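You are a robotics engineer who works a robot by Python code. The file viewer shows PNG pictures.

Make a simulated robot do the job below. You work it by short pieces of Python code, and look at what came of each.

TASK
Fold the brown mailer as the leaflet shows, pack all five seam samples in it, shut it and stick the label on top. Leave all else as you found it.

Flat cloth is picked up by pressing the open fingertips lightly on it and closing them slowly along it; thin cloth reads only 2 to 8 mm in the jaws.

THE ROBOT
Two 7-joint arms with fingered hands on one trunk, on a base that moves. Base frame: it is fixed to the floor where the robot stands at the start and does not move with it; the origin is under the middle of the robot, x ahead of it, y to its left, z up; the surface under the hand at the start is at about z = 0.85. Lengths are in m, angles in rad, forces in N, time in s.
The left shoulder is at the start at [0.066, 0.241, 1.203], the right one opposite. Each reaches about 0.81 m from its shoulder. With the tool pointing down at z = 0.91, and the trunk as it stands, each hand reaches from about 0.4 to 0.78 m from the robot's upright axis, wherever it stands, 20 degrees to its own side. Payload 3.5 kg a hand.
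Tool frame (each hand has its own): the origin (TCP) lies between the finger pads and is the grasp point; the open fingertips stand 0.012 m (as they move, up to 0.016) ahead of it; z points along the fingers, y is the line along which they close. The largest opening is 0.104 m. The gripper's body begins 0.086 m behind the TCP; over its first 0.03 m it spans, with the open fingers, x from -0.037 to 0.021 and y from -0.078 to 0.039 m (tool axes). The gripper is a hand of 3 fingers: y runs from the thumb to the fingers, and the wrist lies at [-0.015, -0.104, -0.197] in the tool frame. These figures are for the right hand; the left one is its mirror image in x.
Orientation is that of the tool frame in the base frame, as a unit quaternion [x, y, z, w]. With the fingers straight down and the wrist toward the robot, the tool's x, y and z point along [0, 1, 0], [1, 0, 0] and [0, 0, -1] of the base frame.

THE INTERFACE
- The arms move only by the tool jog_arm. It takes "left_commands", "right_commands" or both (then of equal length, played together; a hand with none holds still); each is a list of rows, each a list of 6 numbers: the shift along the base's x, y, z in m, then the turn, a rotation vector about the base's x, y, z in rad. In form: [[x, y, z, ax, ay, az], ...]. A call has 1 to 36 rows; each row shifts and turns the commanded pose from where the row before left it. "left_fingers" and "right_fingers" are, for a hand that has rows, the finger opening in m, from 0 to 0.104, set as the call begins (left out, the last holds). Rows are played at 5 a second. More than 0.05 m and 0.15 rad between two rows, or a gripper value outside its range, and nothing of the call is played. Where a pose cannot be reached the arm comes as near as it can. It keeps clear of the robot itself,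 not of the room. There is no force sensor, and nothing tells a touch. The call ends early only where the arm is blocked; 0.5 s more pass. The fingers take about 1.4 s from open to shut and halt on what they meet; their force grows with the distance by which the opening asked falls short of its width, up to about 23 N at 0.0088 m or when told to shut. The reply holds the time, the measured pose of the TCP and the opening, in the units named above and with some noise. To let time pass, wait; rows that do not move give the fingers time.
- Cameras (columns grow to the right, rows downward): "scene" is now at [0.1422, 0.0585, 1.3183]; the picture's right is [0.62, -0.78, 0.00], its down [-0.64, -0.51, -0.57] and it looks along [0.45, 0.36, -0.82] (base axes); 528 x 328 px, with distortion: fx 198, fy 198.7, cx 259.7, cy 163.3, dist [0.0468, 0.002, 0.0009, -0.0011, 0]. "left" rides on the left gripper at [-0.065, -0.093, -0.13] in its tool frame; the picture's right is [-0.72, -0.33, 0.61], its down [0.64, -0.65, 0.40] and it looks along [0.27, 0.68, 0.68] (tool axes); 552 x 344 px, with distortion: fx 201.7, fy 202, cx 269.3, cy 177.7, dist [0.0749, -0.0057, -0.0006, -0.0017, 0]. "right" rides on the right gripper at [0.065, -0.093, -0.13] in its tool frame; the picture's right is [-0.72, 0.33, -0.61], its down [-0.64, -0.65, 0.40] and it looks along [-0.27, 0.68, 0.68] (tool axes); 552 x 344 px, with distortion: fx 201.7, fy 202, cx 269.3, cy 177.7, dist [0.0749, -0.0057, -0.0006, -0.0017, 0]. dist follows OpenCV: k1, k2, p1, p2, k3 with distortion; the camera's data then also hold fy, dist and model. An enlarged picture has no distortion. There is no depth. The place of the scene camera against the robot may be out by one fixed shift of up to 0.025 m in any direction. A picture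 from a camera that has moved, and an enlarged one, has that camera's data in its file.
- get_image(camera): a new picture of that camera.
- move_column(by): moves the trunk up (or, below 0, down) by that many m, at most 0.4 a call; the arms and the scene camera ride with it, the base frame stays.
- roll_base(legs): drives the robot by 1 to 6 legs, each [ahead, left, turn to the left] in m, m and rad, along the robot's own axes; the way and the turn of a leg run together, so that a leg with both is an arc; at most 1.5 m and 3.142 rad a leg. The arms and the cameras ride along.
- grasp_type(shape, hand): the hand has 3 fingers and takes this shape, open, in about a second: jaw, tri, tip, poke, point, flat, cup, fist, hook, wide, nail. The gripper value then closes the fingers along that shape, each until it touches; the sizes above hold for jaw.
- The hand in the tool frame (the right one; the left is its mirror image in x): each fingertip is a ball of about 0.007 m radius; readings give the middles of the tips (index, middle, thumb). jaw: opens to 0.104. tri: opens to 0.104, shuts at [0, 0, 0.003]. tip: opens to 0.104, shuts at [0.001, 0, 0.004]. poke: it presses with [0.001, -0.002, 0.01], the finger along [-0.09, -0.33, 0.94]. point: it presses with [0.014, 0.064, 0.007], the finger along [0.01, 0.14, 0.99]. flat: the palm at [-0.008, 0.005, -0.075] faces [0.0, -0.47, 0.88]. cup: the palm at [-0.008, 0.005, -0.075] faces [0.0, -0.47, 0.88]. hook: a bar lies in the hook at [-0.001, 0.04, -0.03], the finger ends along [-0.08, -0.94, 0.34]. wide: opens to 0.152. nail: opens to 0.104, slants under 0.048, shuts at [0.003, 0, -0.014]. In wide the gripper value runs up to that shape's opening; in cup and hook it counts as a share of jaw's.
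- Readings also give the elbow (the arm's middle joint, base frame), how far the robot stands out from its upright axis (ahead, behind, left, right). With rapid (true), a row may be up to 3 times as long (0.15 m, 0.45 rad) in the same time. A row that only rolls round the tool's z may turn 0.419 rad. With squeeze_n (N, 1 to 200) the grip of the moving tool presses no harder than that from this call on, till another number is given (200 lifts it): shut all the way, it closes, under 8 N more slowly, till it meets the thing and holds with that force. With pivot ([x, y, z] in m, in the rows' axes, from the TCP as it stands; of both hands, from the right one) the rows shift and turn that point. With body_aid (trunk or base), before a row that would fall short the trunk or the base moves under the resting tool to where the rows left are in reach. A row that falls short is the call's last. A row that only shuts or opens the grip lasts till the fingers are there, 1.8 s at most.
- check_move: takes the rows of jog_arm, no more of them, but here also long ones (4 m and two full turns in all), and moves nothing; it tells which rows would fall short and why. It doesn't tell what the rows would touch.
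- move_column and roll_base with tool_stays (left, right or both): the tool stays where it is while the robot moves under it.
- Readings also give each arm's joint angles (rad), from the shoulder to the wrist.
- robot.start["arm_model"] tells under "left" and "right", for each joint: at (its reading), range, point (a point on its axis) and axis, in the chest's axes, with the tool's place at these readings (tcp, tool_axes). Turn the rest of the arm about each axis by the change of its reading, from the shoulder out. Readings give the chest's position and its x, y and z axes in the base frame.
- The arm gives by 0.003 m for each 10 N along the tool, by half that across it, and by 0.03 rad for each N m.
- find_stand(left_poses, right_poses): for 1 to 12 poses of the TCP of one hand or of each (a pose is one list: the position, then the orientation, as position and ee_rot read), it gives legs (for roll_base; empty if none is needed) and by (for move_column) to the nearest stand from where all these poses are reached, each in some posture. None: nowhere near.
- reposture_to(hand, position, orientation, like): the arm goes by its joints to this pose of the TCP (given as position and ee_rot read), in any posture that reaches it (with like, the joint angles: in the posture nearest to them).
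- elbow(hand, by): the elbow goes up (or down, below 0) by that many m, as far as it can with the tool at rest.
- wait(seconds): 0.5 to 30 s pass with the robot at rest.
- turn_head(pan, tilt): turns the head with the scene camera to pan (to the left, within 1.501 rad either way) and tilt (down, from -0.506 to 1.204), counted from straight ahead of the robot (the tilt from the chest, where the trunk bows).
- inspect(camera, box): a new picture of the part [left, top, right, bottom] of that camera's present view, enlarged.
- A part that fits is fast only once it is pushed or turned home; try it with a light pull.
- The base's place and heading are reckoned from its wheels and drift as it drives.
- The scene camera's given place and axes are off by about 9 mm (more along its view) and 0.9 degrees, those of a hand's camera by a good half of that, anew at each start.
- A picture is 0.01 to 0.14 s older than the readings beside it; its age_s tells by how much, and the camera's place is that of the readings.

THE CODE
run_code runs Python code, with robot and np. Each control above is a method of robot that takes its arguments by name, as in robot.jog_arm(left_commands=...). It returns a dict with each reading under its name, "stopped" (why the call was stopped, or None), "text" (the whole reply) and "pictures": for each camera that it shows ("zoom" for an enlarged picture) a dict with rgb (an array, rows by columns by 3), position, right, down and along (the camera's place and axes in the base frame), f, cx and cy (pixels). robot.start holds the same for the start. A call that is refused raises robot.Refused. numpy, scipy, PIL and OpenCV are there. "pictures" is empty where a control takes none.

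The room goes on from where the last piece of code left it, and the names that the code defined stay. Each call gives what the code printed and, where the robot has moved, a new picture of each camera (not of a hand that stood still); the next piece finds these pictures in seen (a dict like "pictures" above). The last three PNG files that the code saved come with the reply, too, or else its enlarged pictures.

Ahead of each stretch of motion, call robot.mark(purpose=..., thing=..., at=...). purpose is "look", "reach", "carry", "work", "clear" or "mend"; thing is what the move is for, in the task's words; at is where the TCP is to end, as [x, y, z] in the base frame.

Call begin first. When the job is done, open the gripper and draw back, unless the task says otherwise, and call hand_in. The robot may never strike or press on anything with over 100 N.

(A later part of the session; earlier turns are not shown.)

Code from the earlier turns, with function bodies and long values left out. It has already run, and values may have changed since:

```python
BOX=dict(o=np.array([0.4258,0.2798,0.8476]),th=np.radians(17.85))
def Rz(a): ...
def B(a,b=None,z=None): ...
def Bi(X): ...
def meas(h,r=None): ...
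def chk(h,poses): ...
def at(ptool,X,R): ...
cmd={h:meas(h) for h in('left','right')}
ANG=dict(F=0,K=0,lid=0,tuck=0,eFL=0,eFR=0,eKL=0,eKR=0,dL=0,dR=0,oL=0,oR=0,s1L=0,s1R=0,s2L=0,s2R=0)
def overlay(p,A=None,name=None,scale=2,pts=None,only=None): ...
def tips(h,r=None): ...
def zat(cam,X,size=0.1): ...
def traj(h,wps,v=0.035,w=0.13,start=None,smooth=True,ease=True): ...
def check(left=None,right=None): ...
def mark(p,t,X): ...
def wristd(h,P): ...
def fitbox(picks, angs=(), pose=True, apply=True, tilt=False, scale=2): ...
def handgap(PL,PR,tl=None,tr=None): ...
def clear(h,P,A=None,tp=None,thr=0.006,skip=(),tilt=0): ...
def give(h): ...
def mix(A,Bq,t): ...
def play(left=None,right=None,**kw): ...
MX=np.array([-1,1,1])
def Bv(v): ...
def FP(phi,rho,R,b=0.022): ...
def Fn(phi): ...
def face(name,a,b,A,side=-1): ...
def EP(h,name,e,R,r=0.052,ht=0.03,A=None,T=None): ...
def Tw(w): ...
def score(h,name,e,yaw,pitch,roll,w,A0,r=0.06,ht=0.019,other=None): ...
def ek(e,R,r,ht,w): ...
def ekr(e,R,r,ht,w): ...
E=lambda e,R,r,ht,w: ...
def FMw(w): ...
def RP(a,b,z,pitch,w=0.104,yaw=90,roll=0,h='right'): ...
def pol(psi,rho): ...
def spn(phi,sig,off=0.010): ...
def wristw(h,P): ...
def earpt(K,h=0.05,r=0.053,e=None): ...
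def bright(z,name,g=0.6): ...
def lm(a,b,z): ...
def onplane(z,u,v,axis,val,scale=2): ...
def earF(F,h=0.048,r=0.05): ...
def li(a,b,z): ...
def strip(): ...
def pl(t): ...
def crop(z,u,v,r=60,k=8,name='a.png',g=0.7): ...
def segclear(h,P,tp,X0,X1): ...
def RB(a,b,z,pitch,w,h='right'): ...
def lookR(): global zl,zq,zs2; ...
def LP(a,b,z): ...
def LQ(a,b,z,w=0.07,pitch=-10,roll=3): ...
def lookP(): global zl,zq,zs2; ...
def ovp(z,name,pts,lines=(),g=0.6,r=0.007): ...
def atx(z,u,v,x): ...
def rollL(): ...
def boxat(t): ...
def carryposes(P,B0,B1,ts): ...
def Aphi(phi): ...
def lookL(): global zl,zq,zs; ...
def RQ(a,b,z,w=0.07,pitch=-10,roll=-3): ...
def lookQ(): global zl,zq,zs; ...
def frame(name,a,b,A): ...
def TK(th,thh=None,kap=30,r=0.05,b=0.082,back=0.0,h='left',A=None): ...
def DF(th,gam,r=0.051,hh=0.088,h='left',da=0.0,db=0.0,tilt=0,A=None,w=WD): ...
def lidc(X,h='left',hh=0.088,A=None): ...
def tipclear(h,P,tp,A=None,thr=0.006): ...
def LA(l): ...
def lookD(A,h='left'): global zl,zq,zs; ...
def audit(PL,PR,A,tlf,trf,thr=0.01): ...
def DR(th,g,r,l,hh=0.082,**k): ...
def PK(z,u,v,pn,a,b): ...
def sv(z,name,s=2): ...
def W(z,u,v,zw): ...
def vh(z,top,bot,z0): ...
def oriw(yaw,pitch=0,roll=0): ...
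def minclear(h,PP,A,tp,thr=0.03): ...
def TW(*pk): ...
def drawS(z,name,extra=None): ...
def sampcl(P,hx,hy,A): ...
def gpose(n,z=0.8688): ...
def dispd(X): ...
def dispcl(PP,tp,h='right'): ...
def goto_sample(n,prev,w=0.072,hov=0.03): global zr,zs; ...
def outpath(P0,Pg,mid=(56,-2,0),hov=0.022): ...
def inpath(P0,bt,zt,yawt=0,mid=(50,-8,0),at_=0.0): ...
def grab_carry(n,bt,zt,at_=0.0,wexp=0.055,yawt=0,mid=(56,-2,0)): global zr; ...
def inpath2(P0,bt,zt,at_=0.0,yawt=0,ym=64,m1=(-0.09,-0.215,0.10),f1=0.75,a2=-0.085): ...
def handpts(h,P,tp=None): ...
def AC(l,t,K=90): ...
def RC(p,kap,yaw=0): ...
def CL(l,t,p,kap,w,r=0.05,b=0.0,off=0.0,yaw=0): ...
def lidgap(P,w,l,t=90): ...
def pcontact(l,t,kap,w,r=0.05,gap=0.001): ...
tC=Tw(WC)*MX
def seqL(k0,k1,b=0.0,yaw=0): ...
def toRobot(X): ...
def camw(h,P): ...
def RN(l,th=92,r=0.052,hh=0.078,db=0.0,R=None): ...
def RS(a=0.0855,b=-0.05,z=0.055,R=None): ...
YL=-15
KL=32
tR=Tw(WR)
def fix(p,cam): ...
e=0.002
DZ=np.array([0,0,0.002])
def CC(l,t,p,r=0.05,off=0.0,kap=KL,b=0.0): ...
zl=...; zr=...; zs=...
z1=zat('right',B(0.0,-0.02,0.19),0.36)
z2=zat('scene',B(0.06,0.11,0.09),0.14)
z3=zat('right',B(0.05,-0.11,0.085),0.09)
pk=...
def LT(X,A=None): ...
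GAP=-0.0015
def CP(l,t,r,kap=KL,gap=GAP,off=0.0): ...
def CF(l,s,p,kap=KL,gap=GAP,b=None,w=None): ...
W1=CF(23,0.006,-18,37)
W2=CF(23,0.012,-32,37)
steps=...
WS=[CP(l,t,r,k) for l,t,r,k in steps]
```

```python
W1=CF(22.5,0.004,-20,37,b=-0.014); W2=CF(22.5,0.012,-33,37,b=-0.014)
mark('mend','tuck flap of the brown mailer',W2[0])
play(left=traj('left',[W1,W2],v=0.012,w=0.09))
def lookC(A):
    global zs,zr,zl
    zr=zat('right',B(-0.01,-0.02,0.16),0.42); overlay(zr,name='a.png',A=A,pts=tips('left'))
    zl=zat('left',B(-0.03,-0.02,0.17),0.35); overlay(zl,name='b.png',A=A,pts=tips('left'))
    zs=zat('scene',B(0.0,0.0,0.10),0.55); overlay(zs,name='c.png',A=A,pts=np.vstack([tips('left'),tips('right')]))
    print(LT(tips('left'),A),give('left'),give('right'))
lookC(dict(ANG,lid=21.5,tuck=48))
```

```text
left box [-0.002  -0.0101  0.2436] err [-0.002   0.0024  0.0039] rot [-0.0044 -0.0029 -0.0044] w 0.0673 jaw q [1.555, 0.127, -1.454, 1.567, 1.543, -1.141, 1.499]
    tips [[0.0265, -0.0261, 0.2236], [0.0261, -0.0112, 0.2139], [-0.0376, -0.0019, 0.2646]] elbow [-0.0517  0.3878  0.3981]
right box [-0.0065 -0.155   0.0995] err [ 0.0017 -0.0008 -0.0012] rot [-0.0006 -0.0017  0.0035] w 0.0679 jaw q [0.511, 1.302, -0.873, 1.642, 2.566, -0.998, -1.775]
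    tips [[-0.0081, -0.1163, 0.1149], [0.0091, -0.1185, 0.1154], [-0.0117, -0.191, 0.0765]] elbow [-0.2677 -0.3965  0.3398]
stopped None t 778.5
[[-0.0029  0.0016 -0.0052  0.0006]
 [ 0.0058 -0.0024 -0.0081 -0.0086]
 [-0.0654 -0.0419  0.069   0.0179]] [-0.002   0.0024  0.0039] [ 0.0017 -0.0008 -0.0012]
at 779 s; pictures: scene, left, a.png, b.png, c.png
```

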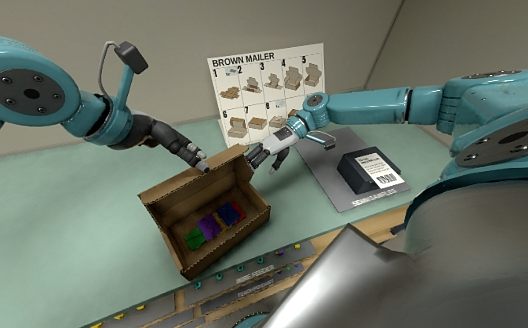

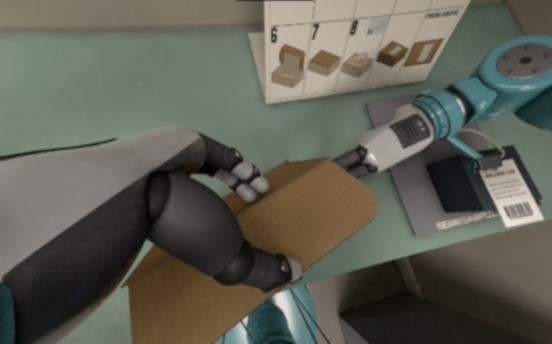

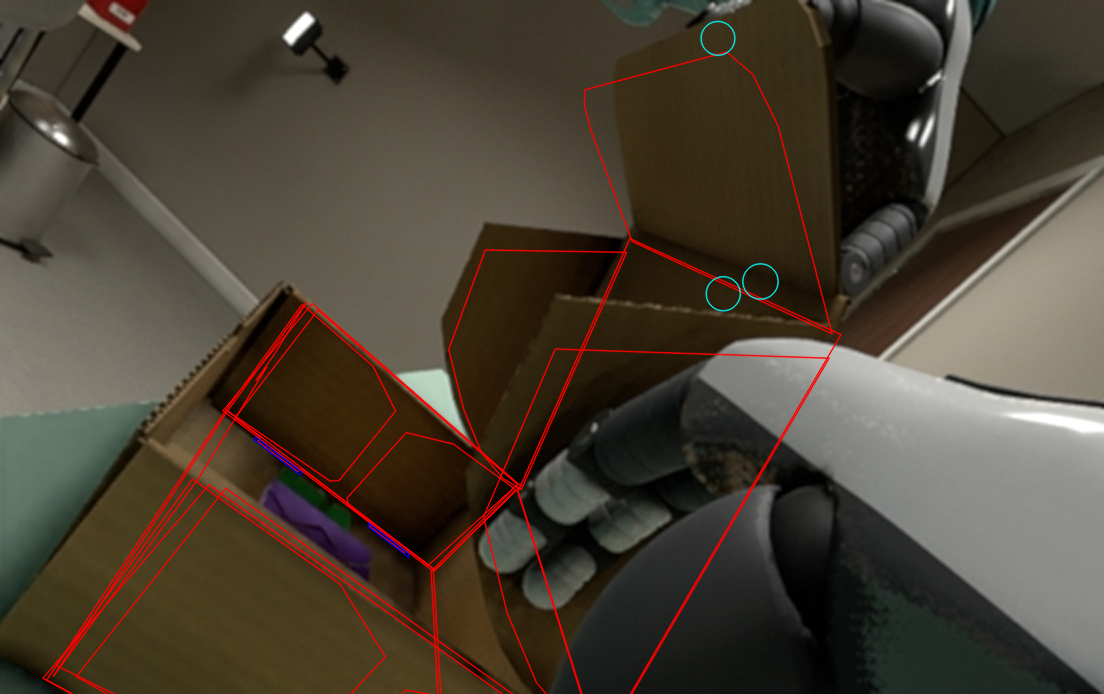

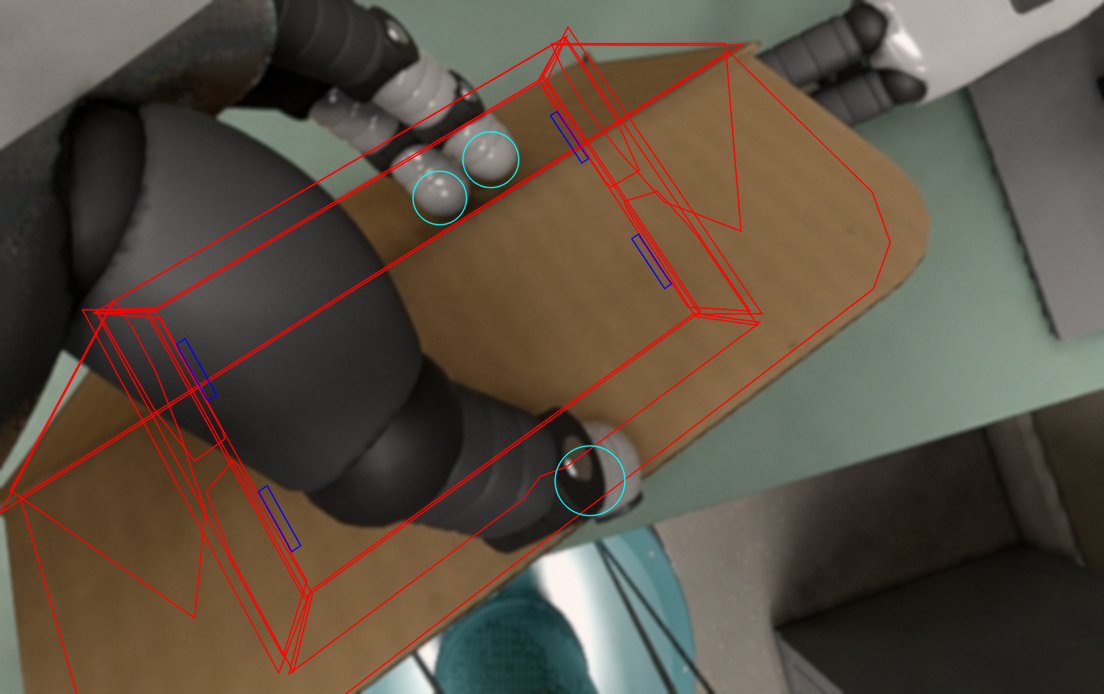

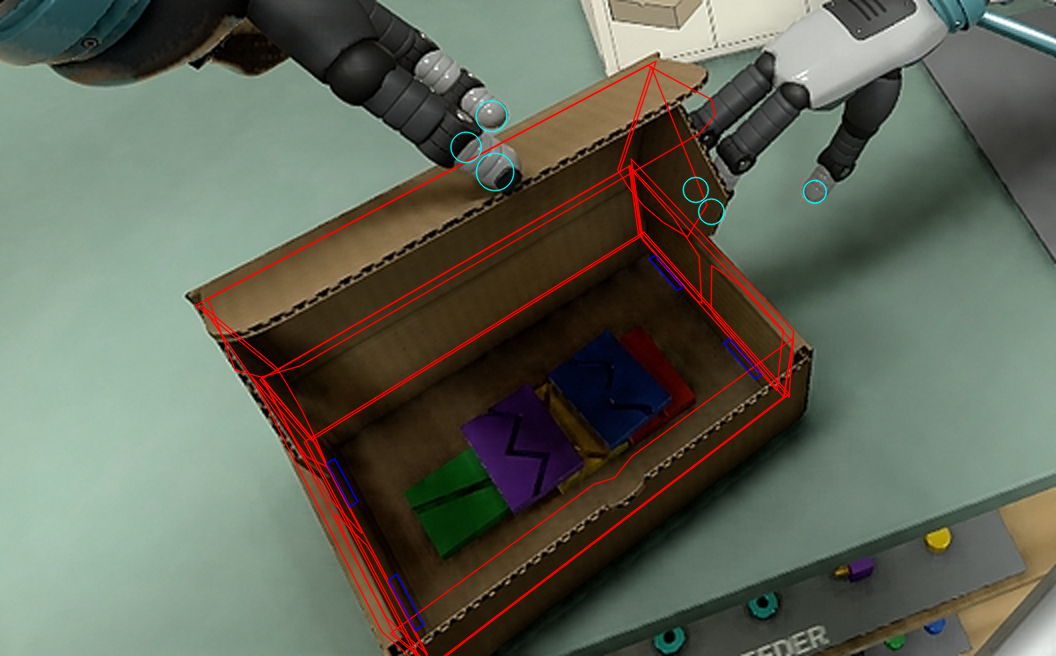

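```python
ANG.update(lid=15,tuck=48)
zs2=zat('scene',B(-0.07,0.02,0.05),0.45); 
zr2=zat('right',B(-0.03,-0.10,0.04),0.3)
pk=[PK(zr,486,224,'dL',0.271+e,0.1751),PK(zr,442,320,'dL',0.2186+e,0.1751),PK(zr,556,296,'dR',0.271+e,-0.1751),PK(zr,842,300,'lid',0.3021+e,-0.1068),PK(zr,617,62,'tuck',0.3738+e,0.0841),PK(zr,284,284,'F',-0.1538-e,0.1152),PK(zr,142,430,'F',-0.1538-e,-0.1152),
    PK(zl,757,43,'lid',0.3021+e,-0.1068),PK(zl,918,268,'tuck',0.3738+e,-0.0841),
    PK(zs,188,296,'lid',0.3021+e,0.1068),PK(zs,657,55,'lid',0.3021+e,-0.1068),PK(zs,811,347,'oR',-0.0776,-0.1968-e),PK(zs,806,414,'oR',-0.0776,-0.1187),PK(zs,612,504,'F',-0.1434-e,0.0),PK(zs,240,334,'tuck',0.3738+e,0.0841)]
fitbox(pk,angs=('lid','tuck','dL','dR','K'),tilt=True,apply=False)
fitbox(pk,angs=('lid','tuck','dL','dR','K')); print(BOX)
overlay(zs2,name='a.png'); overlay(zr2,name='b.png'); print(LT(tips('left')))
```

```text
move [-0.0133  0.0001] turn -0.88 [-0.0011 -0.013  -0.0025] {'lid': 15.6, 'tuck': 38.4, 'dL': 82.7, 'dR': 95.8, 'K': 91.6} res mm [0.8 0.7 2.  1.7 3.5 1.5 2.4 2.8 3.2 3.1 1.3 2.3 1.9 6.6 5.1]
move [-0.0138  0.0021] turn -0.62  {'lid': 17.6, 'tuck': 38.5, 'dL': 86.1, 'dR': 99.9, 'K': 90.4} res mm [1.4 1.7 1.  2.  3.7 3.1 2.6 2.6 2.6 2.3 1.3 2.9 3.5 6.  6.7]
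{'o': array([0.3827, 0.1328, 0.8514]), 'th': np.float64(0.2944341460781634)}
[[ 0.0009  0.0025 -0.0072 -0.0004]
 [ 0.0099 -0.001  -0.0121 -0.0087]
 [-0.058  -0.0461  0.0691 -0.0017]]
at 779 s; pictures: a.png, b.png
```

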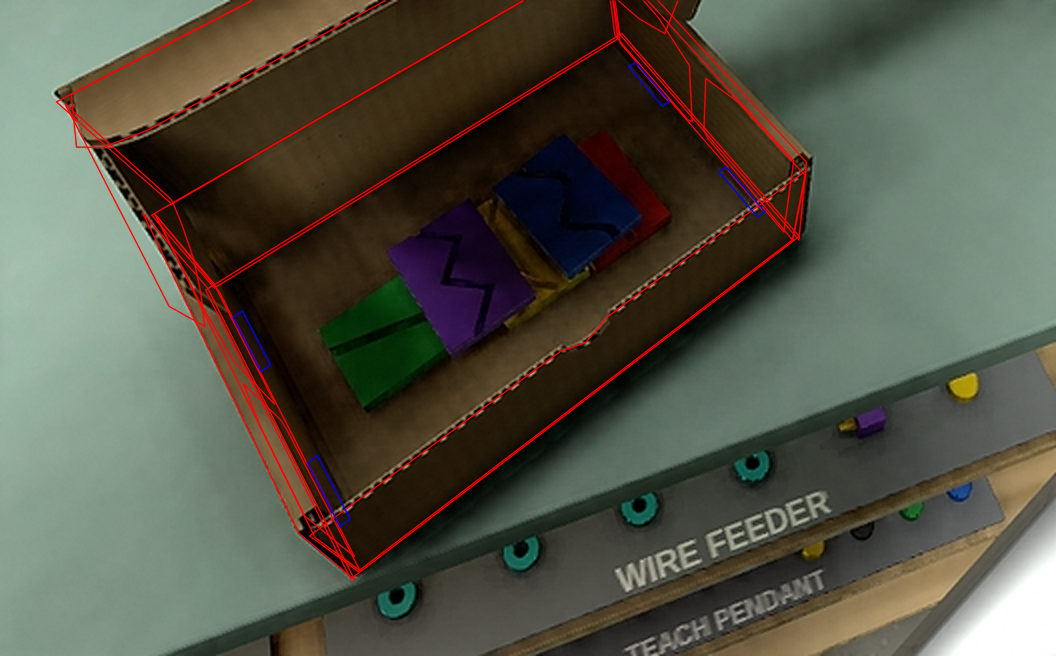

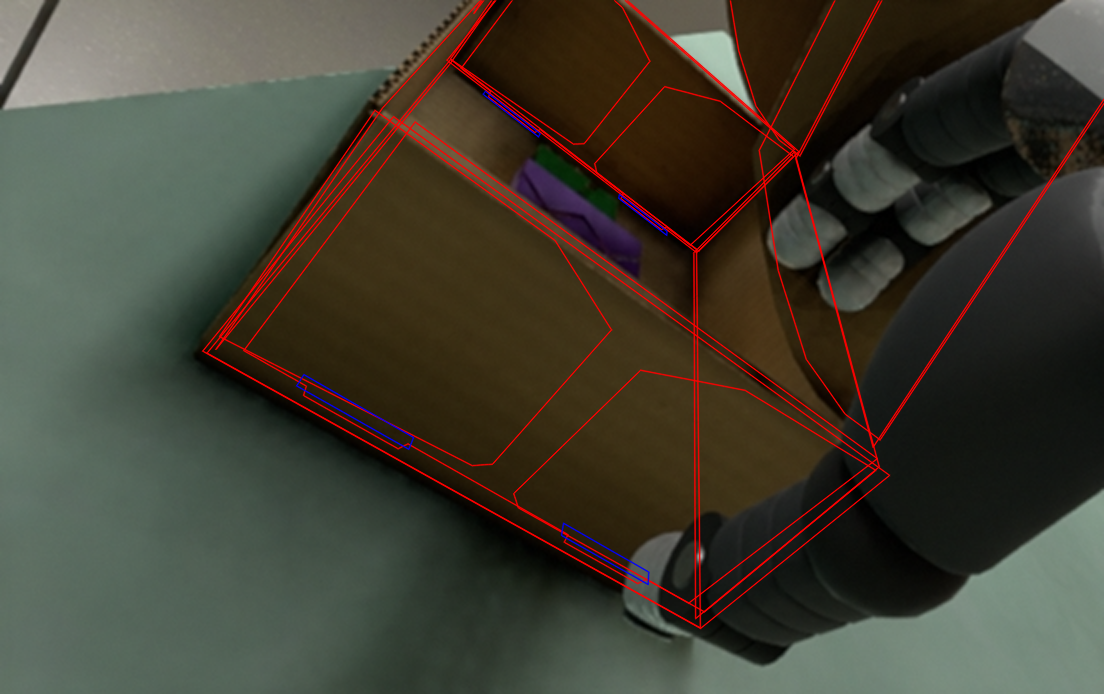

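```python
ANG.update(dL=92,dR=97)
steps=[(16.5,39,0.058,37),(16.5,60,0.057,37),(19,80,0.056,36),(28,81,0.056,35),(36,81,0.056,34)]
WS=[CP(l,t,r,k,gap=-0.0005) for l,t,r,k in steps]; print([w[1] for w in WS])
PLa=traj('left',[w[0] for w in WS[:3]],v=0.008,w=0.08); PLb=traj('left',[w[0] for w in WS[3:]],v=0.008,w=0.06,start=WS[2][0])
PRb=traj('right',[RN(36,94,r=0.05,hh=0.068)],v=0.003); PRb=[mix(cmd['right'],PRb[-1],(i+1)/len(PLb)) for i in range(len(PLb))]
PL=PLa+PLb; PR=[cmd['right']]*len(PLa)+PRb; print(len(PL),Bi(PR[-1][0]),clear('right',PR[-1],AC(36,81),tR,0.01))
if check(left=PL,right=PR):
    mark('work','lid of the brown mailer',PL[-1][0])
    play(left=PL,right=PR)
    lookC(dict(ANG,lid=36,tuck=81,dR=94))
```

```text
[np.float64(-41.75), np.float64(-29.25), np.float64(-19.0), np.float64(-9.75), np.float64(-1.75)]
15 [-0.0036 -0.1503  0.0876] {'finger/dR': 0.001, 'knuckle/dR': 0.005}
left: every row is in reach
right: every row is in reach
left box [-0.021  -0.0091  0.1876] err [0.0016 0.0006 0.0049] rot [-0.0066 -0.0122  0.0036] w 0.0697 jaw q [1.442, 0.227, -1.662, 2.068, 0.607, -1.079, 1.958]
    tips [[0.0156, -0.0261, 0.1863], [0.0213, -0.0138, 0.1781], [-0.0653, -0.0004, 0.1875]] elbow [-0.0493  0.4153  0.3578]
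right box [-0.0045 -0.1518  0.0861] err [-0.0009 -0.0015 -0.0015] rot [ 0.0019  0.0007 -0.0018] w 0.0682 jaw q [0.459, 1.309, -0.876, 1.674, 2.583, -0.948, -1.815]
    tips [[-0.006, -0.1131, 0.1016], [0.0114, -0.1147, 0.102], [-0.0098, -0.1877, 0.0631]] elbow [-0.2559 -0.4023  0.3376]
stopped None t 782.2
[[ 0.0269  0.0063 -0.0184 -0.0323]
 [ 0.037   0.006  -0.0196 -0.0423]
 [-0.022  -0.0581  0.053   0.0059]] [0.0016 0.0006 0.0049] [-0.0009 -0.0015 -0.0015]
at 782 s; pictures: scene, right, left, a.png, b.png, c.png
```

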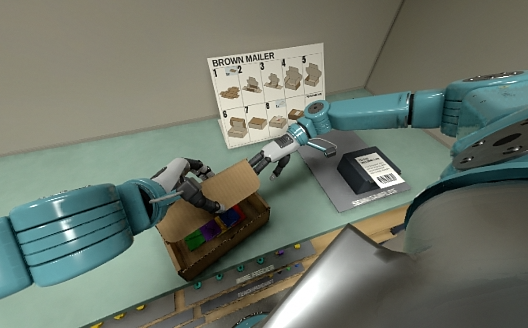

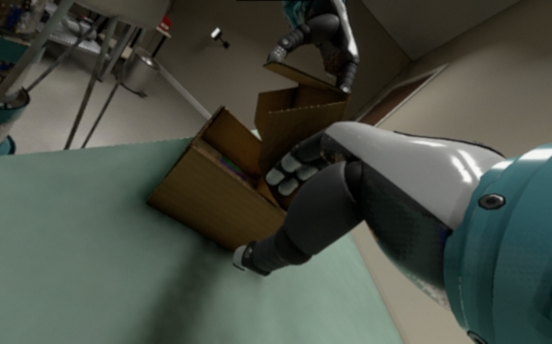

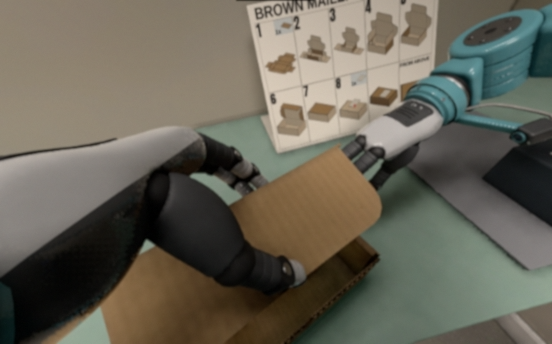

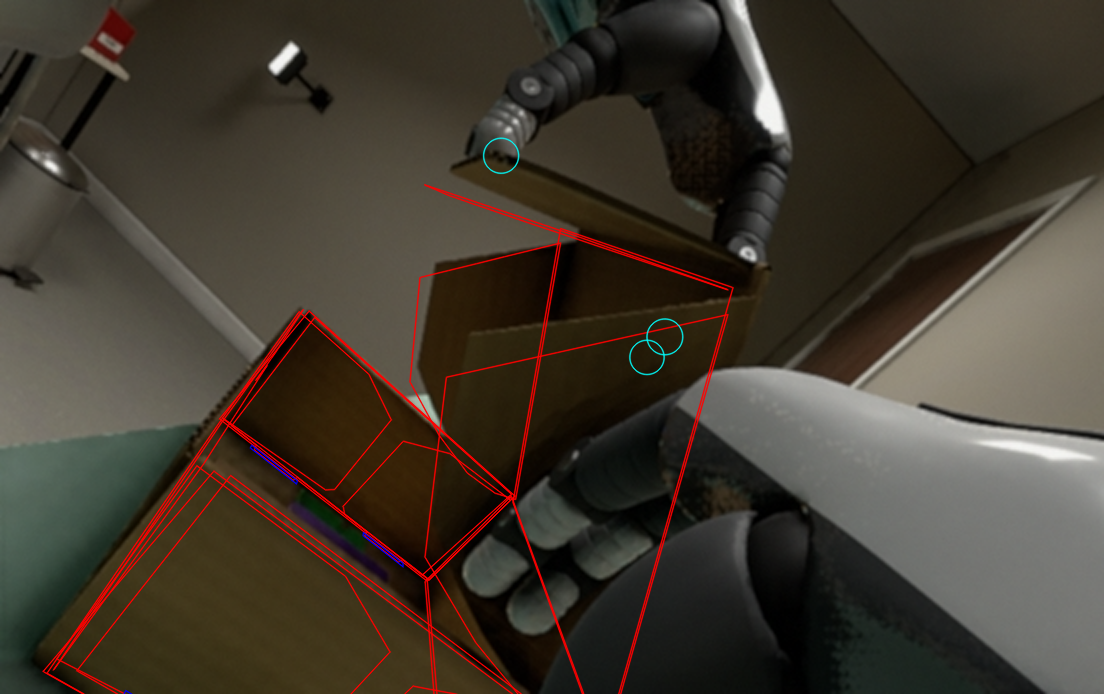

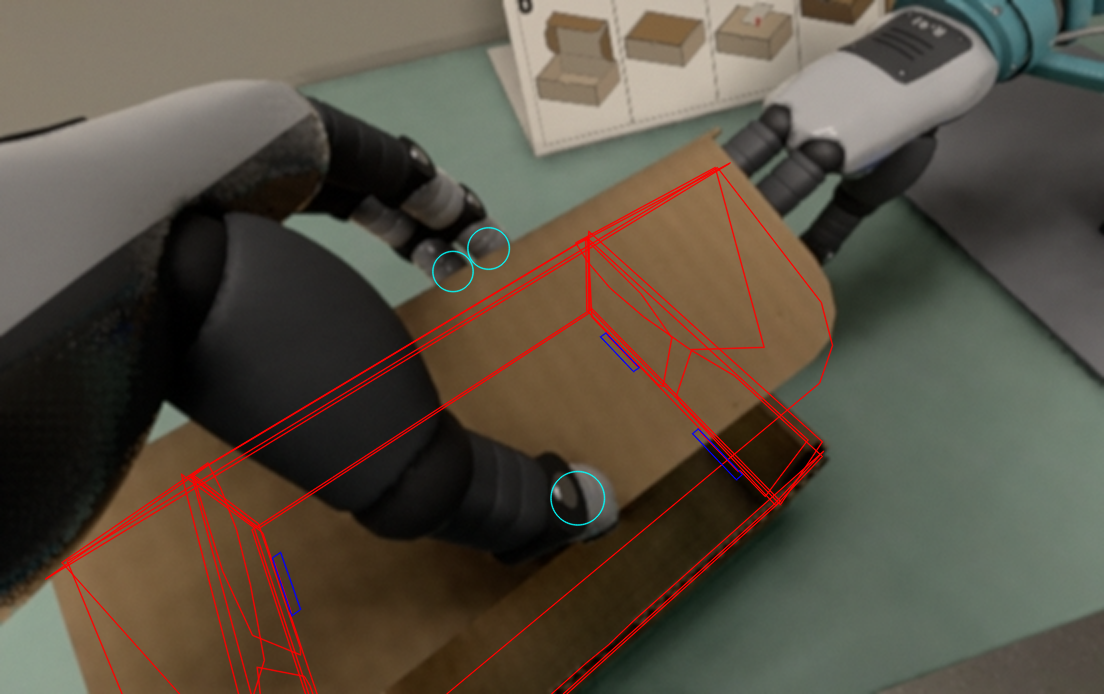

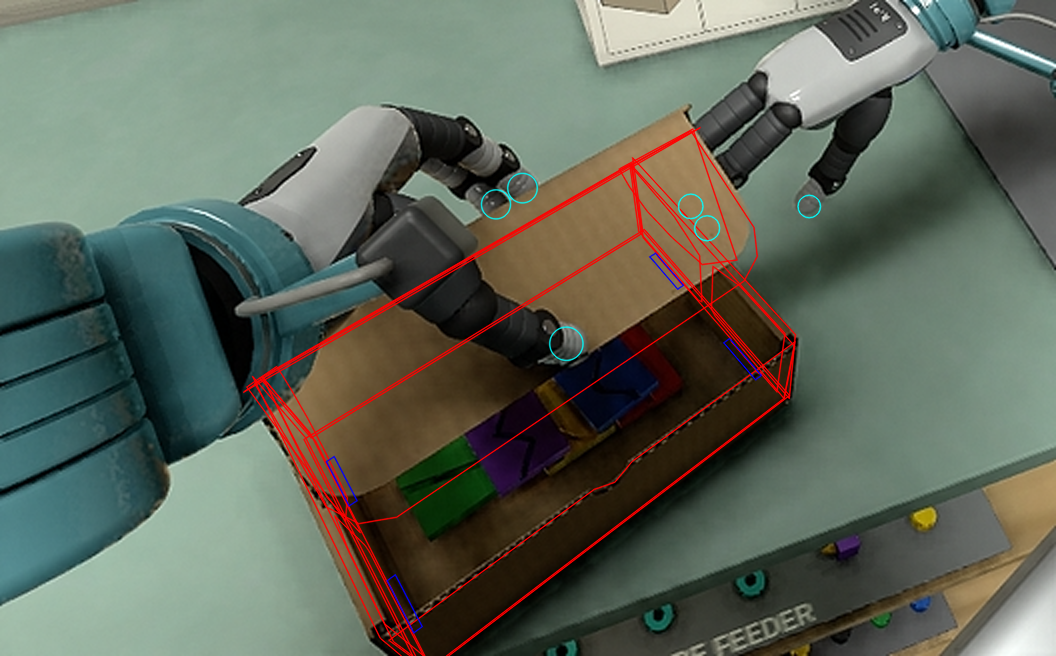

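```python
ANG.update(lid=30,tuck=83,dR=95)
pk=[PK(zr,436,263,'dL',0.271+e,0.1751),PK(zr,418,362,'dL',0.2186+e,0.1751),PK(zr,470,333,'dR',0.271+e,-0.1751),PK(zr,766,268,'lid',0.3021+e,-0.1068),PK(zr,452,167,'tuck',0.3738+e,0.0841),PK(zr,300,310,'F',-0.1538-e,0.1152),PK(zr,188,455,'F',-0.1538-e,-0.1152),PK(zr,38,660,'oR',-0.0776,-0.1187),
    PK(zl,717,130,'lid',0.3021+e,-0.1068),PK(zl,818,356,'tuck',0.3738+e,-0.0841),PK(zl,826,452,'oR',-0.0776,-0.1968-e),
    PK(zs,688,106,'lid',0.3021+e,-0.1068),PK(zs,797,338,'oR',-0.0776,-0.1968-e),PK(zs,602,488,'F',-0.1434-e,0.0),PK(zs,372,632,'oL',-0.0776,0.1968+e)]
fitbox(pk,angs=('lid','tuck','dL','dR','K')); print(BOX,LT(tips('left')))
z2=zat('right',B(0.04,0.108,0.08),0.1); overlay(z2,name='a.png')
z3=zat('right',B(0.03,-0.11,0.082),0.09); bright(z3,'b.png',0.55)
z4=zat('scene',B(0.0,0.11,0.08),0.14); bright(z4,'c.png',0.6)
```

```text
move [-0.001   0.0015] turn -0.96  {'lid': 28.9, 'tuck': 80.2, 'dL': 88.3, 'dR': 95.5, 'K': 92.3} res mm [2.6 1.1 1.9 1.6 0.3 4.1 3.8 0.3 2.  1.6 1.3 1.9 1.4 4.1 2.6]
{'o': array([0.3814, 0.1339, 0.8514]), 'th': np.float64(0.27763868860218205)} [[ 0.0281 -0.0014 -0.0113 -0.0346]
 [ 0.038  -0.001  -0.0134 -0.0443]
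 [-0.0149 -0.0704  0.0641 -0.0039]]
at 782 s; pictures: a.png, b.png, c.png
```

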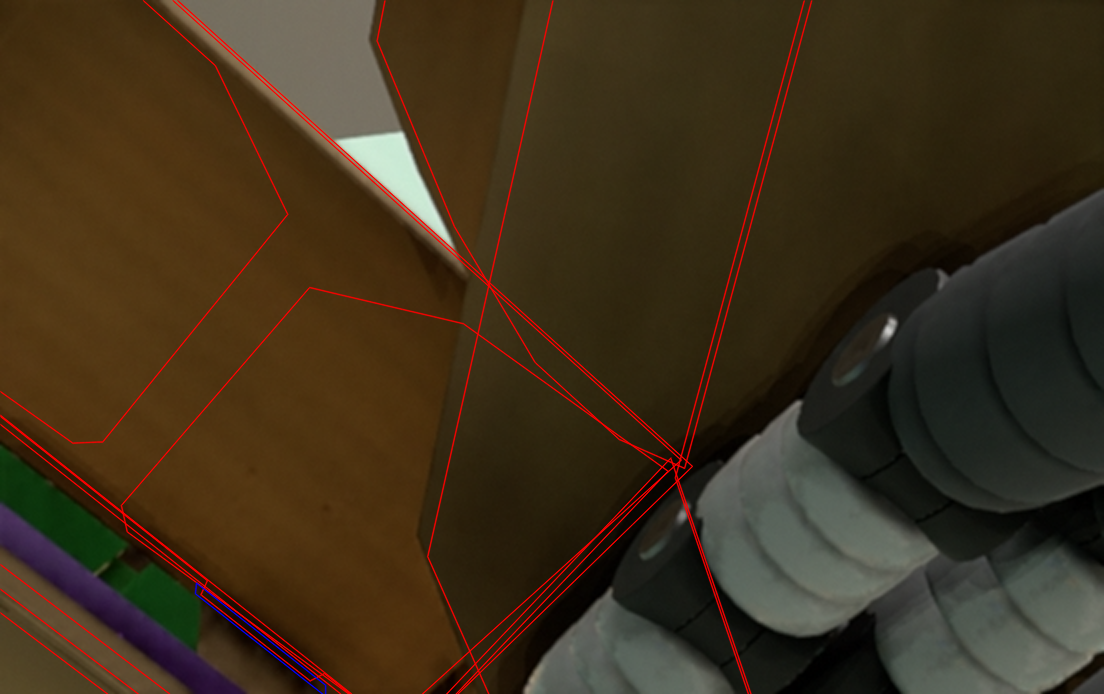

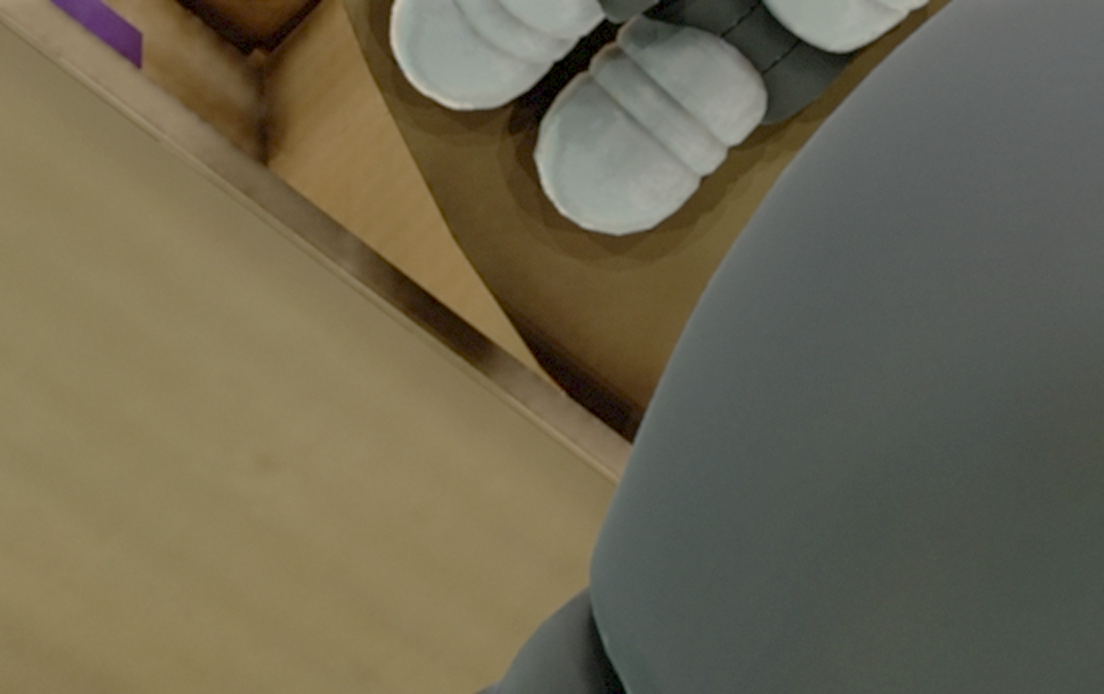

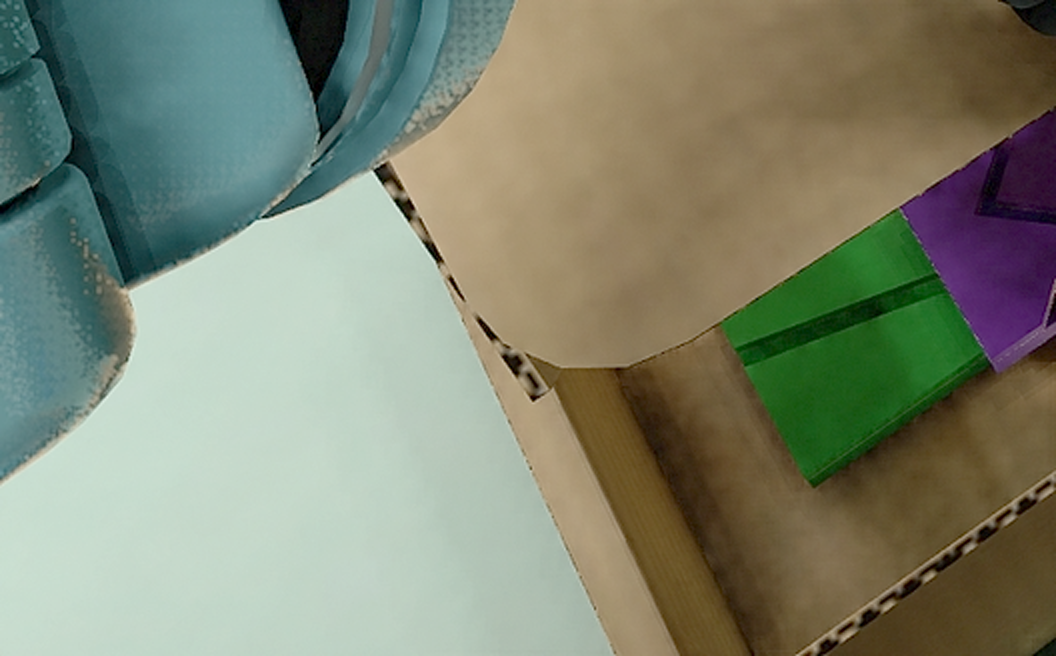

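```python
ERRL=Rz(BOX['th'])@np.array([0.001,0.0,0.003])
def CPc(l,t,r,k=KL,gap=-0.001,K=91):
    P,p=CP(l,t,r,k,gap=gap); return (P[0]-ERRL,P[1]),p
cR=cmd['right']; cL=cmd['left']; S0=RS(a=0.0875,b=-0.05,z=0.055)
def RT(a,b,z,R): return at(tR[0],B(a,b,z),R)
wR=[RT(0.0,-0.133,0.103,cR[1]),RT(0.07,-0.142,0.092,mix(cR,S0,0.5)[1]),RT(0.103,-0.115,0.072,mix(cR,S0,0.9)[1]),RT(0.095,-0.06,0.057,S0[1]),S0]
PR=traj('right',wR,v=[0.012,0.028,0.022,0.02,0.006],w=0.1)
LW=[CPc(37,82,0.055,33),CPc(45,82,0.053,32)]; print([w[1] for w in LW])
PL=traj('left',[w[0] for w in LW],v=0.004,w=0.03); print(len(PL),len(PR))
nL=len(PL)
audit(PL,PR,lambda i:AC(31+14*min(1,(i+1)/nL),82),tC,tR,thr=0.008)
print(check(left=PL,right=PR))
```

```text
[np.float64(-2.0), np.float64(4.0)]
8 13
0 [-0.022 -0.011  0.181] 0.35 {'thumb/tuck': 0.005, 'finger/lid': 0.005, 'tip0/lid': -0.002, 'tip1/lid': -0.005, 'tip2/tuck': -0.002} | [-0.002 -0.159  0.088] 0.43 {'tip0/dR': 0.007} 0.108
1 [-0.023 -0.01   0.178] 0.35 {'thumb/tuck': 0.006, 'finger/lid': 0.005, 'tip0/lid': -0.002, 'tip1/lid': -0.005, 'tip2/tuck': -0.002} | [-0.    -0.171  0.087] 0.44 {} 0.117
2 [-0.025 -0.009  0.175] 0.35 {'thumb/tuck': 0.006, 'finger/lid': 0.006, 'tip0/lid': -0.001, 'tip1/lid': -0.004, 'tip2/tuck': -0.002} | [ 0.013 -0.175  0.086] 0.45 {} 0.117
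3 [-0.027 -0.009  0.172] 0.35 {'thumb/tuck': 0.006, 'finger/lid': 0.007, 'tip0/lid': -0.001, 'tip1/lid': -0.004, 'tip2/tuck': -0.002} | [ 0.044 -0.18   0.084] 0.48 {} 0.123
4 [-0.029 -0.009  0.169] 0.34 {'thumb/tuck': 0.006, 'finger/lid': 0.007, 'tip0/lid': -0.0, 'tip1/lid': -0.003, 'tip2/tuck': -0.002} | [ 0.071 -0.183  0.081] 0.51 {} 0.134
5 [-0.031 -0.009  0.166] 0.34 {'thumb/tuck': 0.006, 'finger/lid': 0.007, 'tip0/lid': 0.0, 'tip1/lid': -0.003, 'tip2/tuck': -0.002} | [ 0.089 -0.175  0.074] 0.52 {} 0.138
6 [-0.034 -0.009  0.163] 0.34 {'thumb/tuck': 0.007, 'finger/lid': 0.007, 'tip0/lid': 0.0, 'tip1/lid': -0.003, 'tip2/tuck': -0.001} | [ 0.103 -0.159  0.066] 0.54 {} 0.14
7 [-0.035 -0.01   0.162] 0.34 {'tip0/lid': 0.002, 'tip1/lid': -0.001, 'tip2/tuck': 0.001} | [ 0.105 -0.141  0.06 ] 0.54 {} 0.131
8 [-0.035 -0.01   0.162] 0.34 {'tip0/lid': 0.002, 'tip1/lid': -0.001, 'tip2/tuck': 0.001} | [ 0.102 -0.12   0.055] 0.53 {} 0.118
9 [-0.035 -0.01   0.162] 0.34 {'tip0/lid': 0.002, 'tip1/lid': -0.001, 'tip2/tuck': 0.001} | [ 0.097 -0.104  0.051] 0.52 {} 0.108
10 [-0.035 -0.01   0.162] 0.34 {'tip0/lid': 0.002, 'tip1/lid': -0.001, 'tip2/tuck': 0.001} | [ 0.093 -0.097  0.05 ] 0.52 {} 0.102
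11 [-0.035 -0.01   0.162] 0.34 {'tip0/lid': 0.002, 'tip1/lid': -0.001, 'tip2/tuck': 0.001} | [ 0.09  -0.093  0.049] 0.52 {'finger/K': 0.007, 'tip0/K': 0.005} 0.098
12 [-0.035 -0.01   0.162] 0.34 {'tip0/lid': 0.002, 'tip1/lid': -0.001, 'tip2/tuck': 0.001} | [ 0.088 -0.092  0.049] 0.51 {'finger/K': 0.006, 'finger/lid': 0.008, 'tip0/K': 0.004, 'tip2/oR': 0.007} 0.096
left: every row is in reach
right: every row is in reach
True
at 782 s; pictures: scene
```

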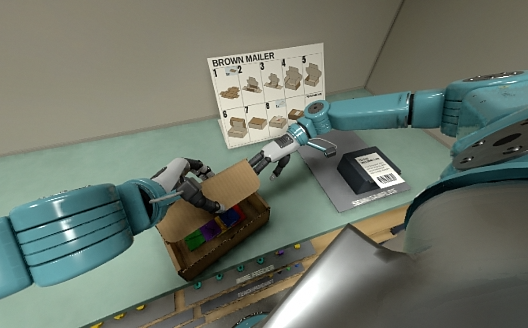

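```python
PR2=[cR]*3+PR
if check(left=PL,right=PR2):
    mark('work','lid of the brown mailer',PL[-1][0])
    play(left=PL,right=PR2)
    lookC(dict(ANG,lid=43,tuck=82,dR=89))
```

```text
left: every row is in reach
right: every row is in reach
left box [-0.0346 -0.0072  0.1625] err [0.0006 0.0025 0.0009] rot [ 0.0033 -0.0005 -0.0061] w 0.0641 jaw q [1.384, 0.216, -1.738, 2.115, 0.41, -1.124, 1.997]
    tips [[-0.0001, -0.0239, 0.1654], [0.0065, -0.0113, 0.1583], [-0.074, 0.0011, 0.1578]] elbow [-0.0589  0.4086  0.3372]
right box [ 0.0886 -0.0925  0.0479] err [ 0.0002 -0.0008 -0.0009] rot [-0.0006 -0.0008 -0.0043] w 0.0681 jaw q [0.972, 0.796, -1.141, 1.155, 2.11, -1.239, -1.274]
    tips [[0.0868, -0.0513, 0.0539], [0.1037, -0.0518, 0.0493], [0.0813, -0.1333, 0.0364]] elbow [-0.1214 -0.3118  0.2873]
stopped None t 786.0
[[ 0.036   0.0008 -0.0137 -0.0424]
 [ 0.0456  0.0004 -0.0147 -0.052 ]
 [-0.0112 -0.0565  0.0496 -0.0036]] [0.0006 0.0025 0.0009] [ 0.0002 -0.0008 -0.0009]
at 786 s; pictures: scene, right, left, a.png, b.png, c.png
```

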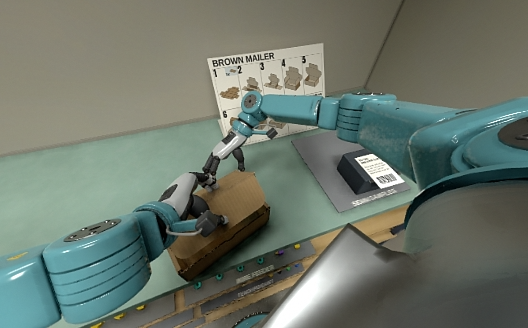

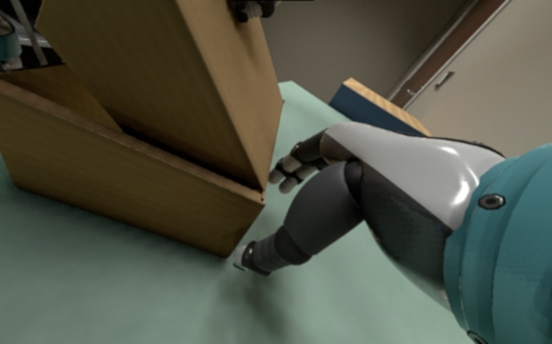

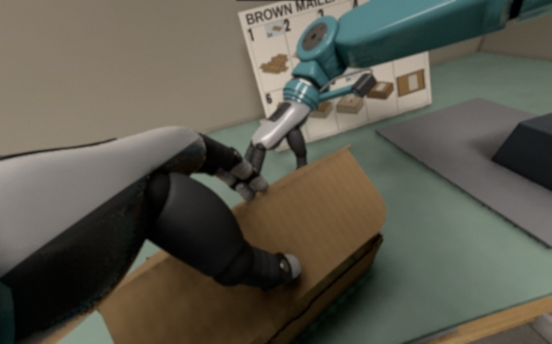

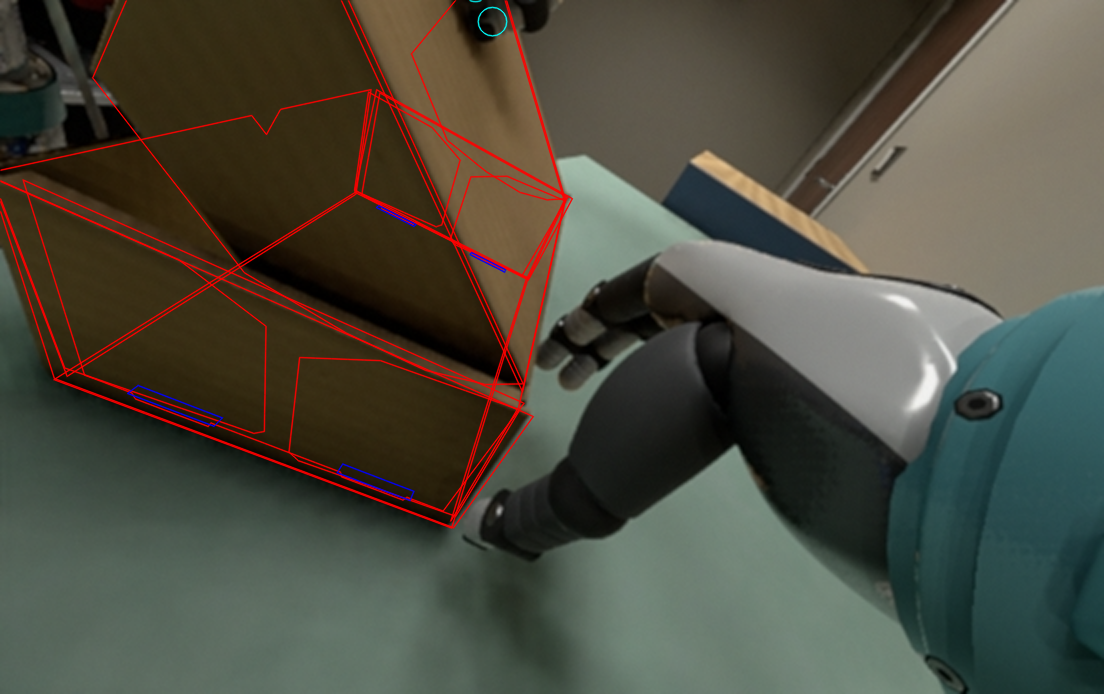

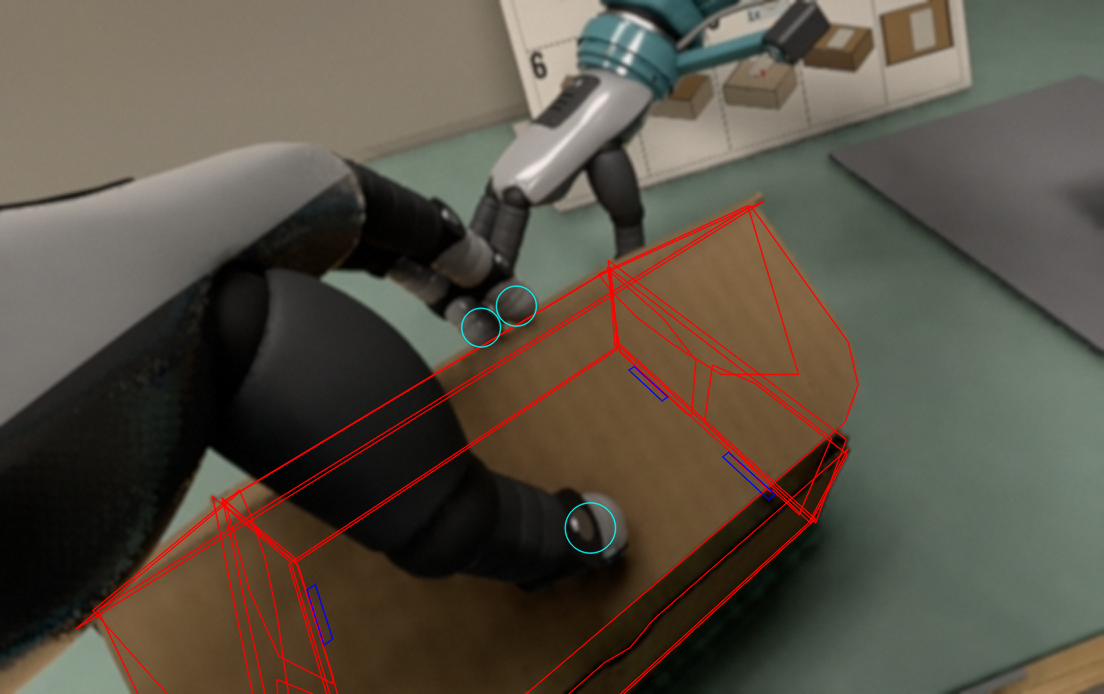

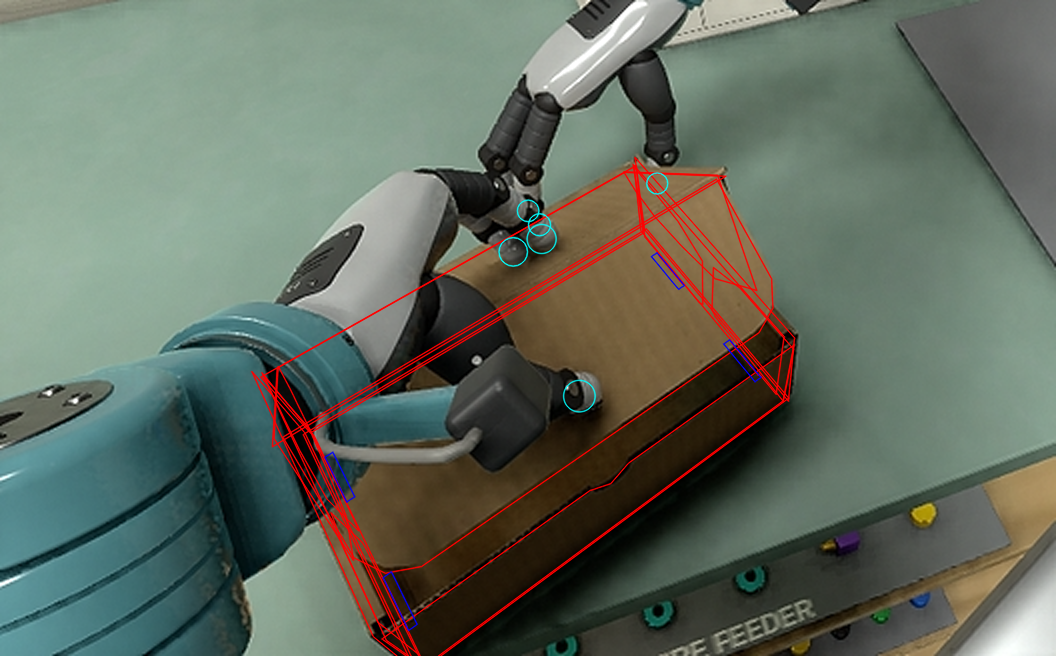

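```python
ERRL=Rz(BOX['th'])@np.array([-0.001,0.001,0.001])
LW=[CPc(51,92,0.052),CPc(56,106,0.050)]; print([w[1] for w in LW])
PL=traj('left',[w[0] for w in LW],v=0.005,w=0.04); print(len(PL),[handgap(P,meas('right'),tC,tR)[0] for P in PL])
if check(left=PL):
    mark('work','tuck flap of the brown mailer',PL[-1][0])
    play(left=PL)
    lookC(dict(ANG,K=90,lid=56,tuck=106,dR=89))
```

```text
[np.float64(10.75), np.float64(13.75)]
8 [0.097, 0.096, 0.095, 0.094, 0.092, 0.09, 0.087, 0.086]
left: every row is in reach
left box [-0.0294 -0.008   0.1327] err [-0.0008  0.0022  0.0035] rot [-0.0012  0.0007 -0.0033] w 0.0644 jaw q [1.264, 0.227, -1.838, 2.089, 0.051, -1.115, 2.053]
    tips [[0.0041, -0.0244, 0.1419], [0.0118, -0.012, 0.1354], [-0.0688, 0.0, 0.1219]] elbow [-0.0738  0.4088  0.3016]
right box [ 0.0886 -0.0927  0.048 ] err [ 0.0003 -0.0011 -0.0008] rot [-0.0006 -0.0008 -0.0043] w 0.0681 jaw q [0.972, 0.794, -1.143, 1.15, 2.11, -1.241, -1.276]
    tips [[0.0868, -0.0515, 0.054], [0.1037, -0.0521, 0.0494], [0.0813, -0.1335, 0.0365]] elbow [-0.1214 -0.3118  0.2873]
stopped None t 787.9
[[ 0.0536  0.0027  0.0045 -0.0625]
 [ 0.0636  0.0016  0.0083 -0.0718]
 [ 0.0044 -0.0547  0.0461  0.0006]] [-0.0008  0.0022  0.0035] [ 0.0003 -0.0011 -0.0008]
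at 788 s; pictures: scene, left, a.png, b.png, c.png
```

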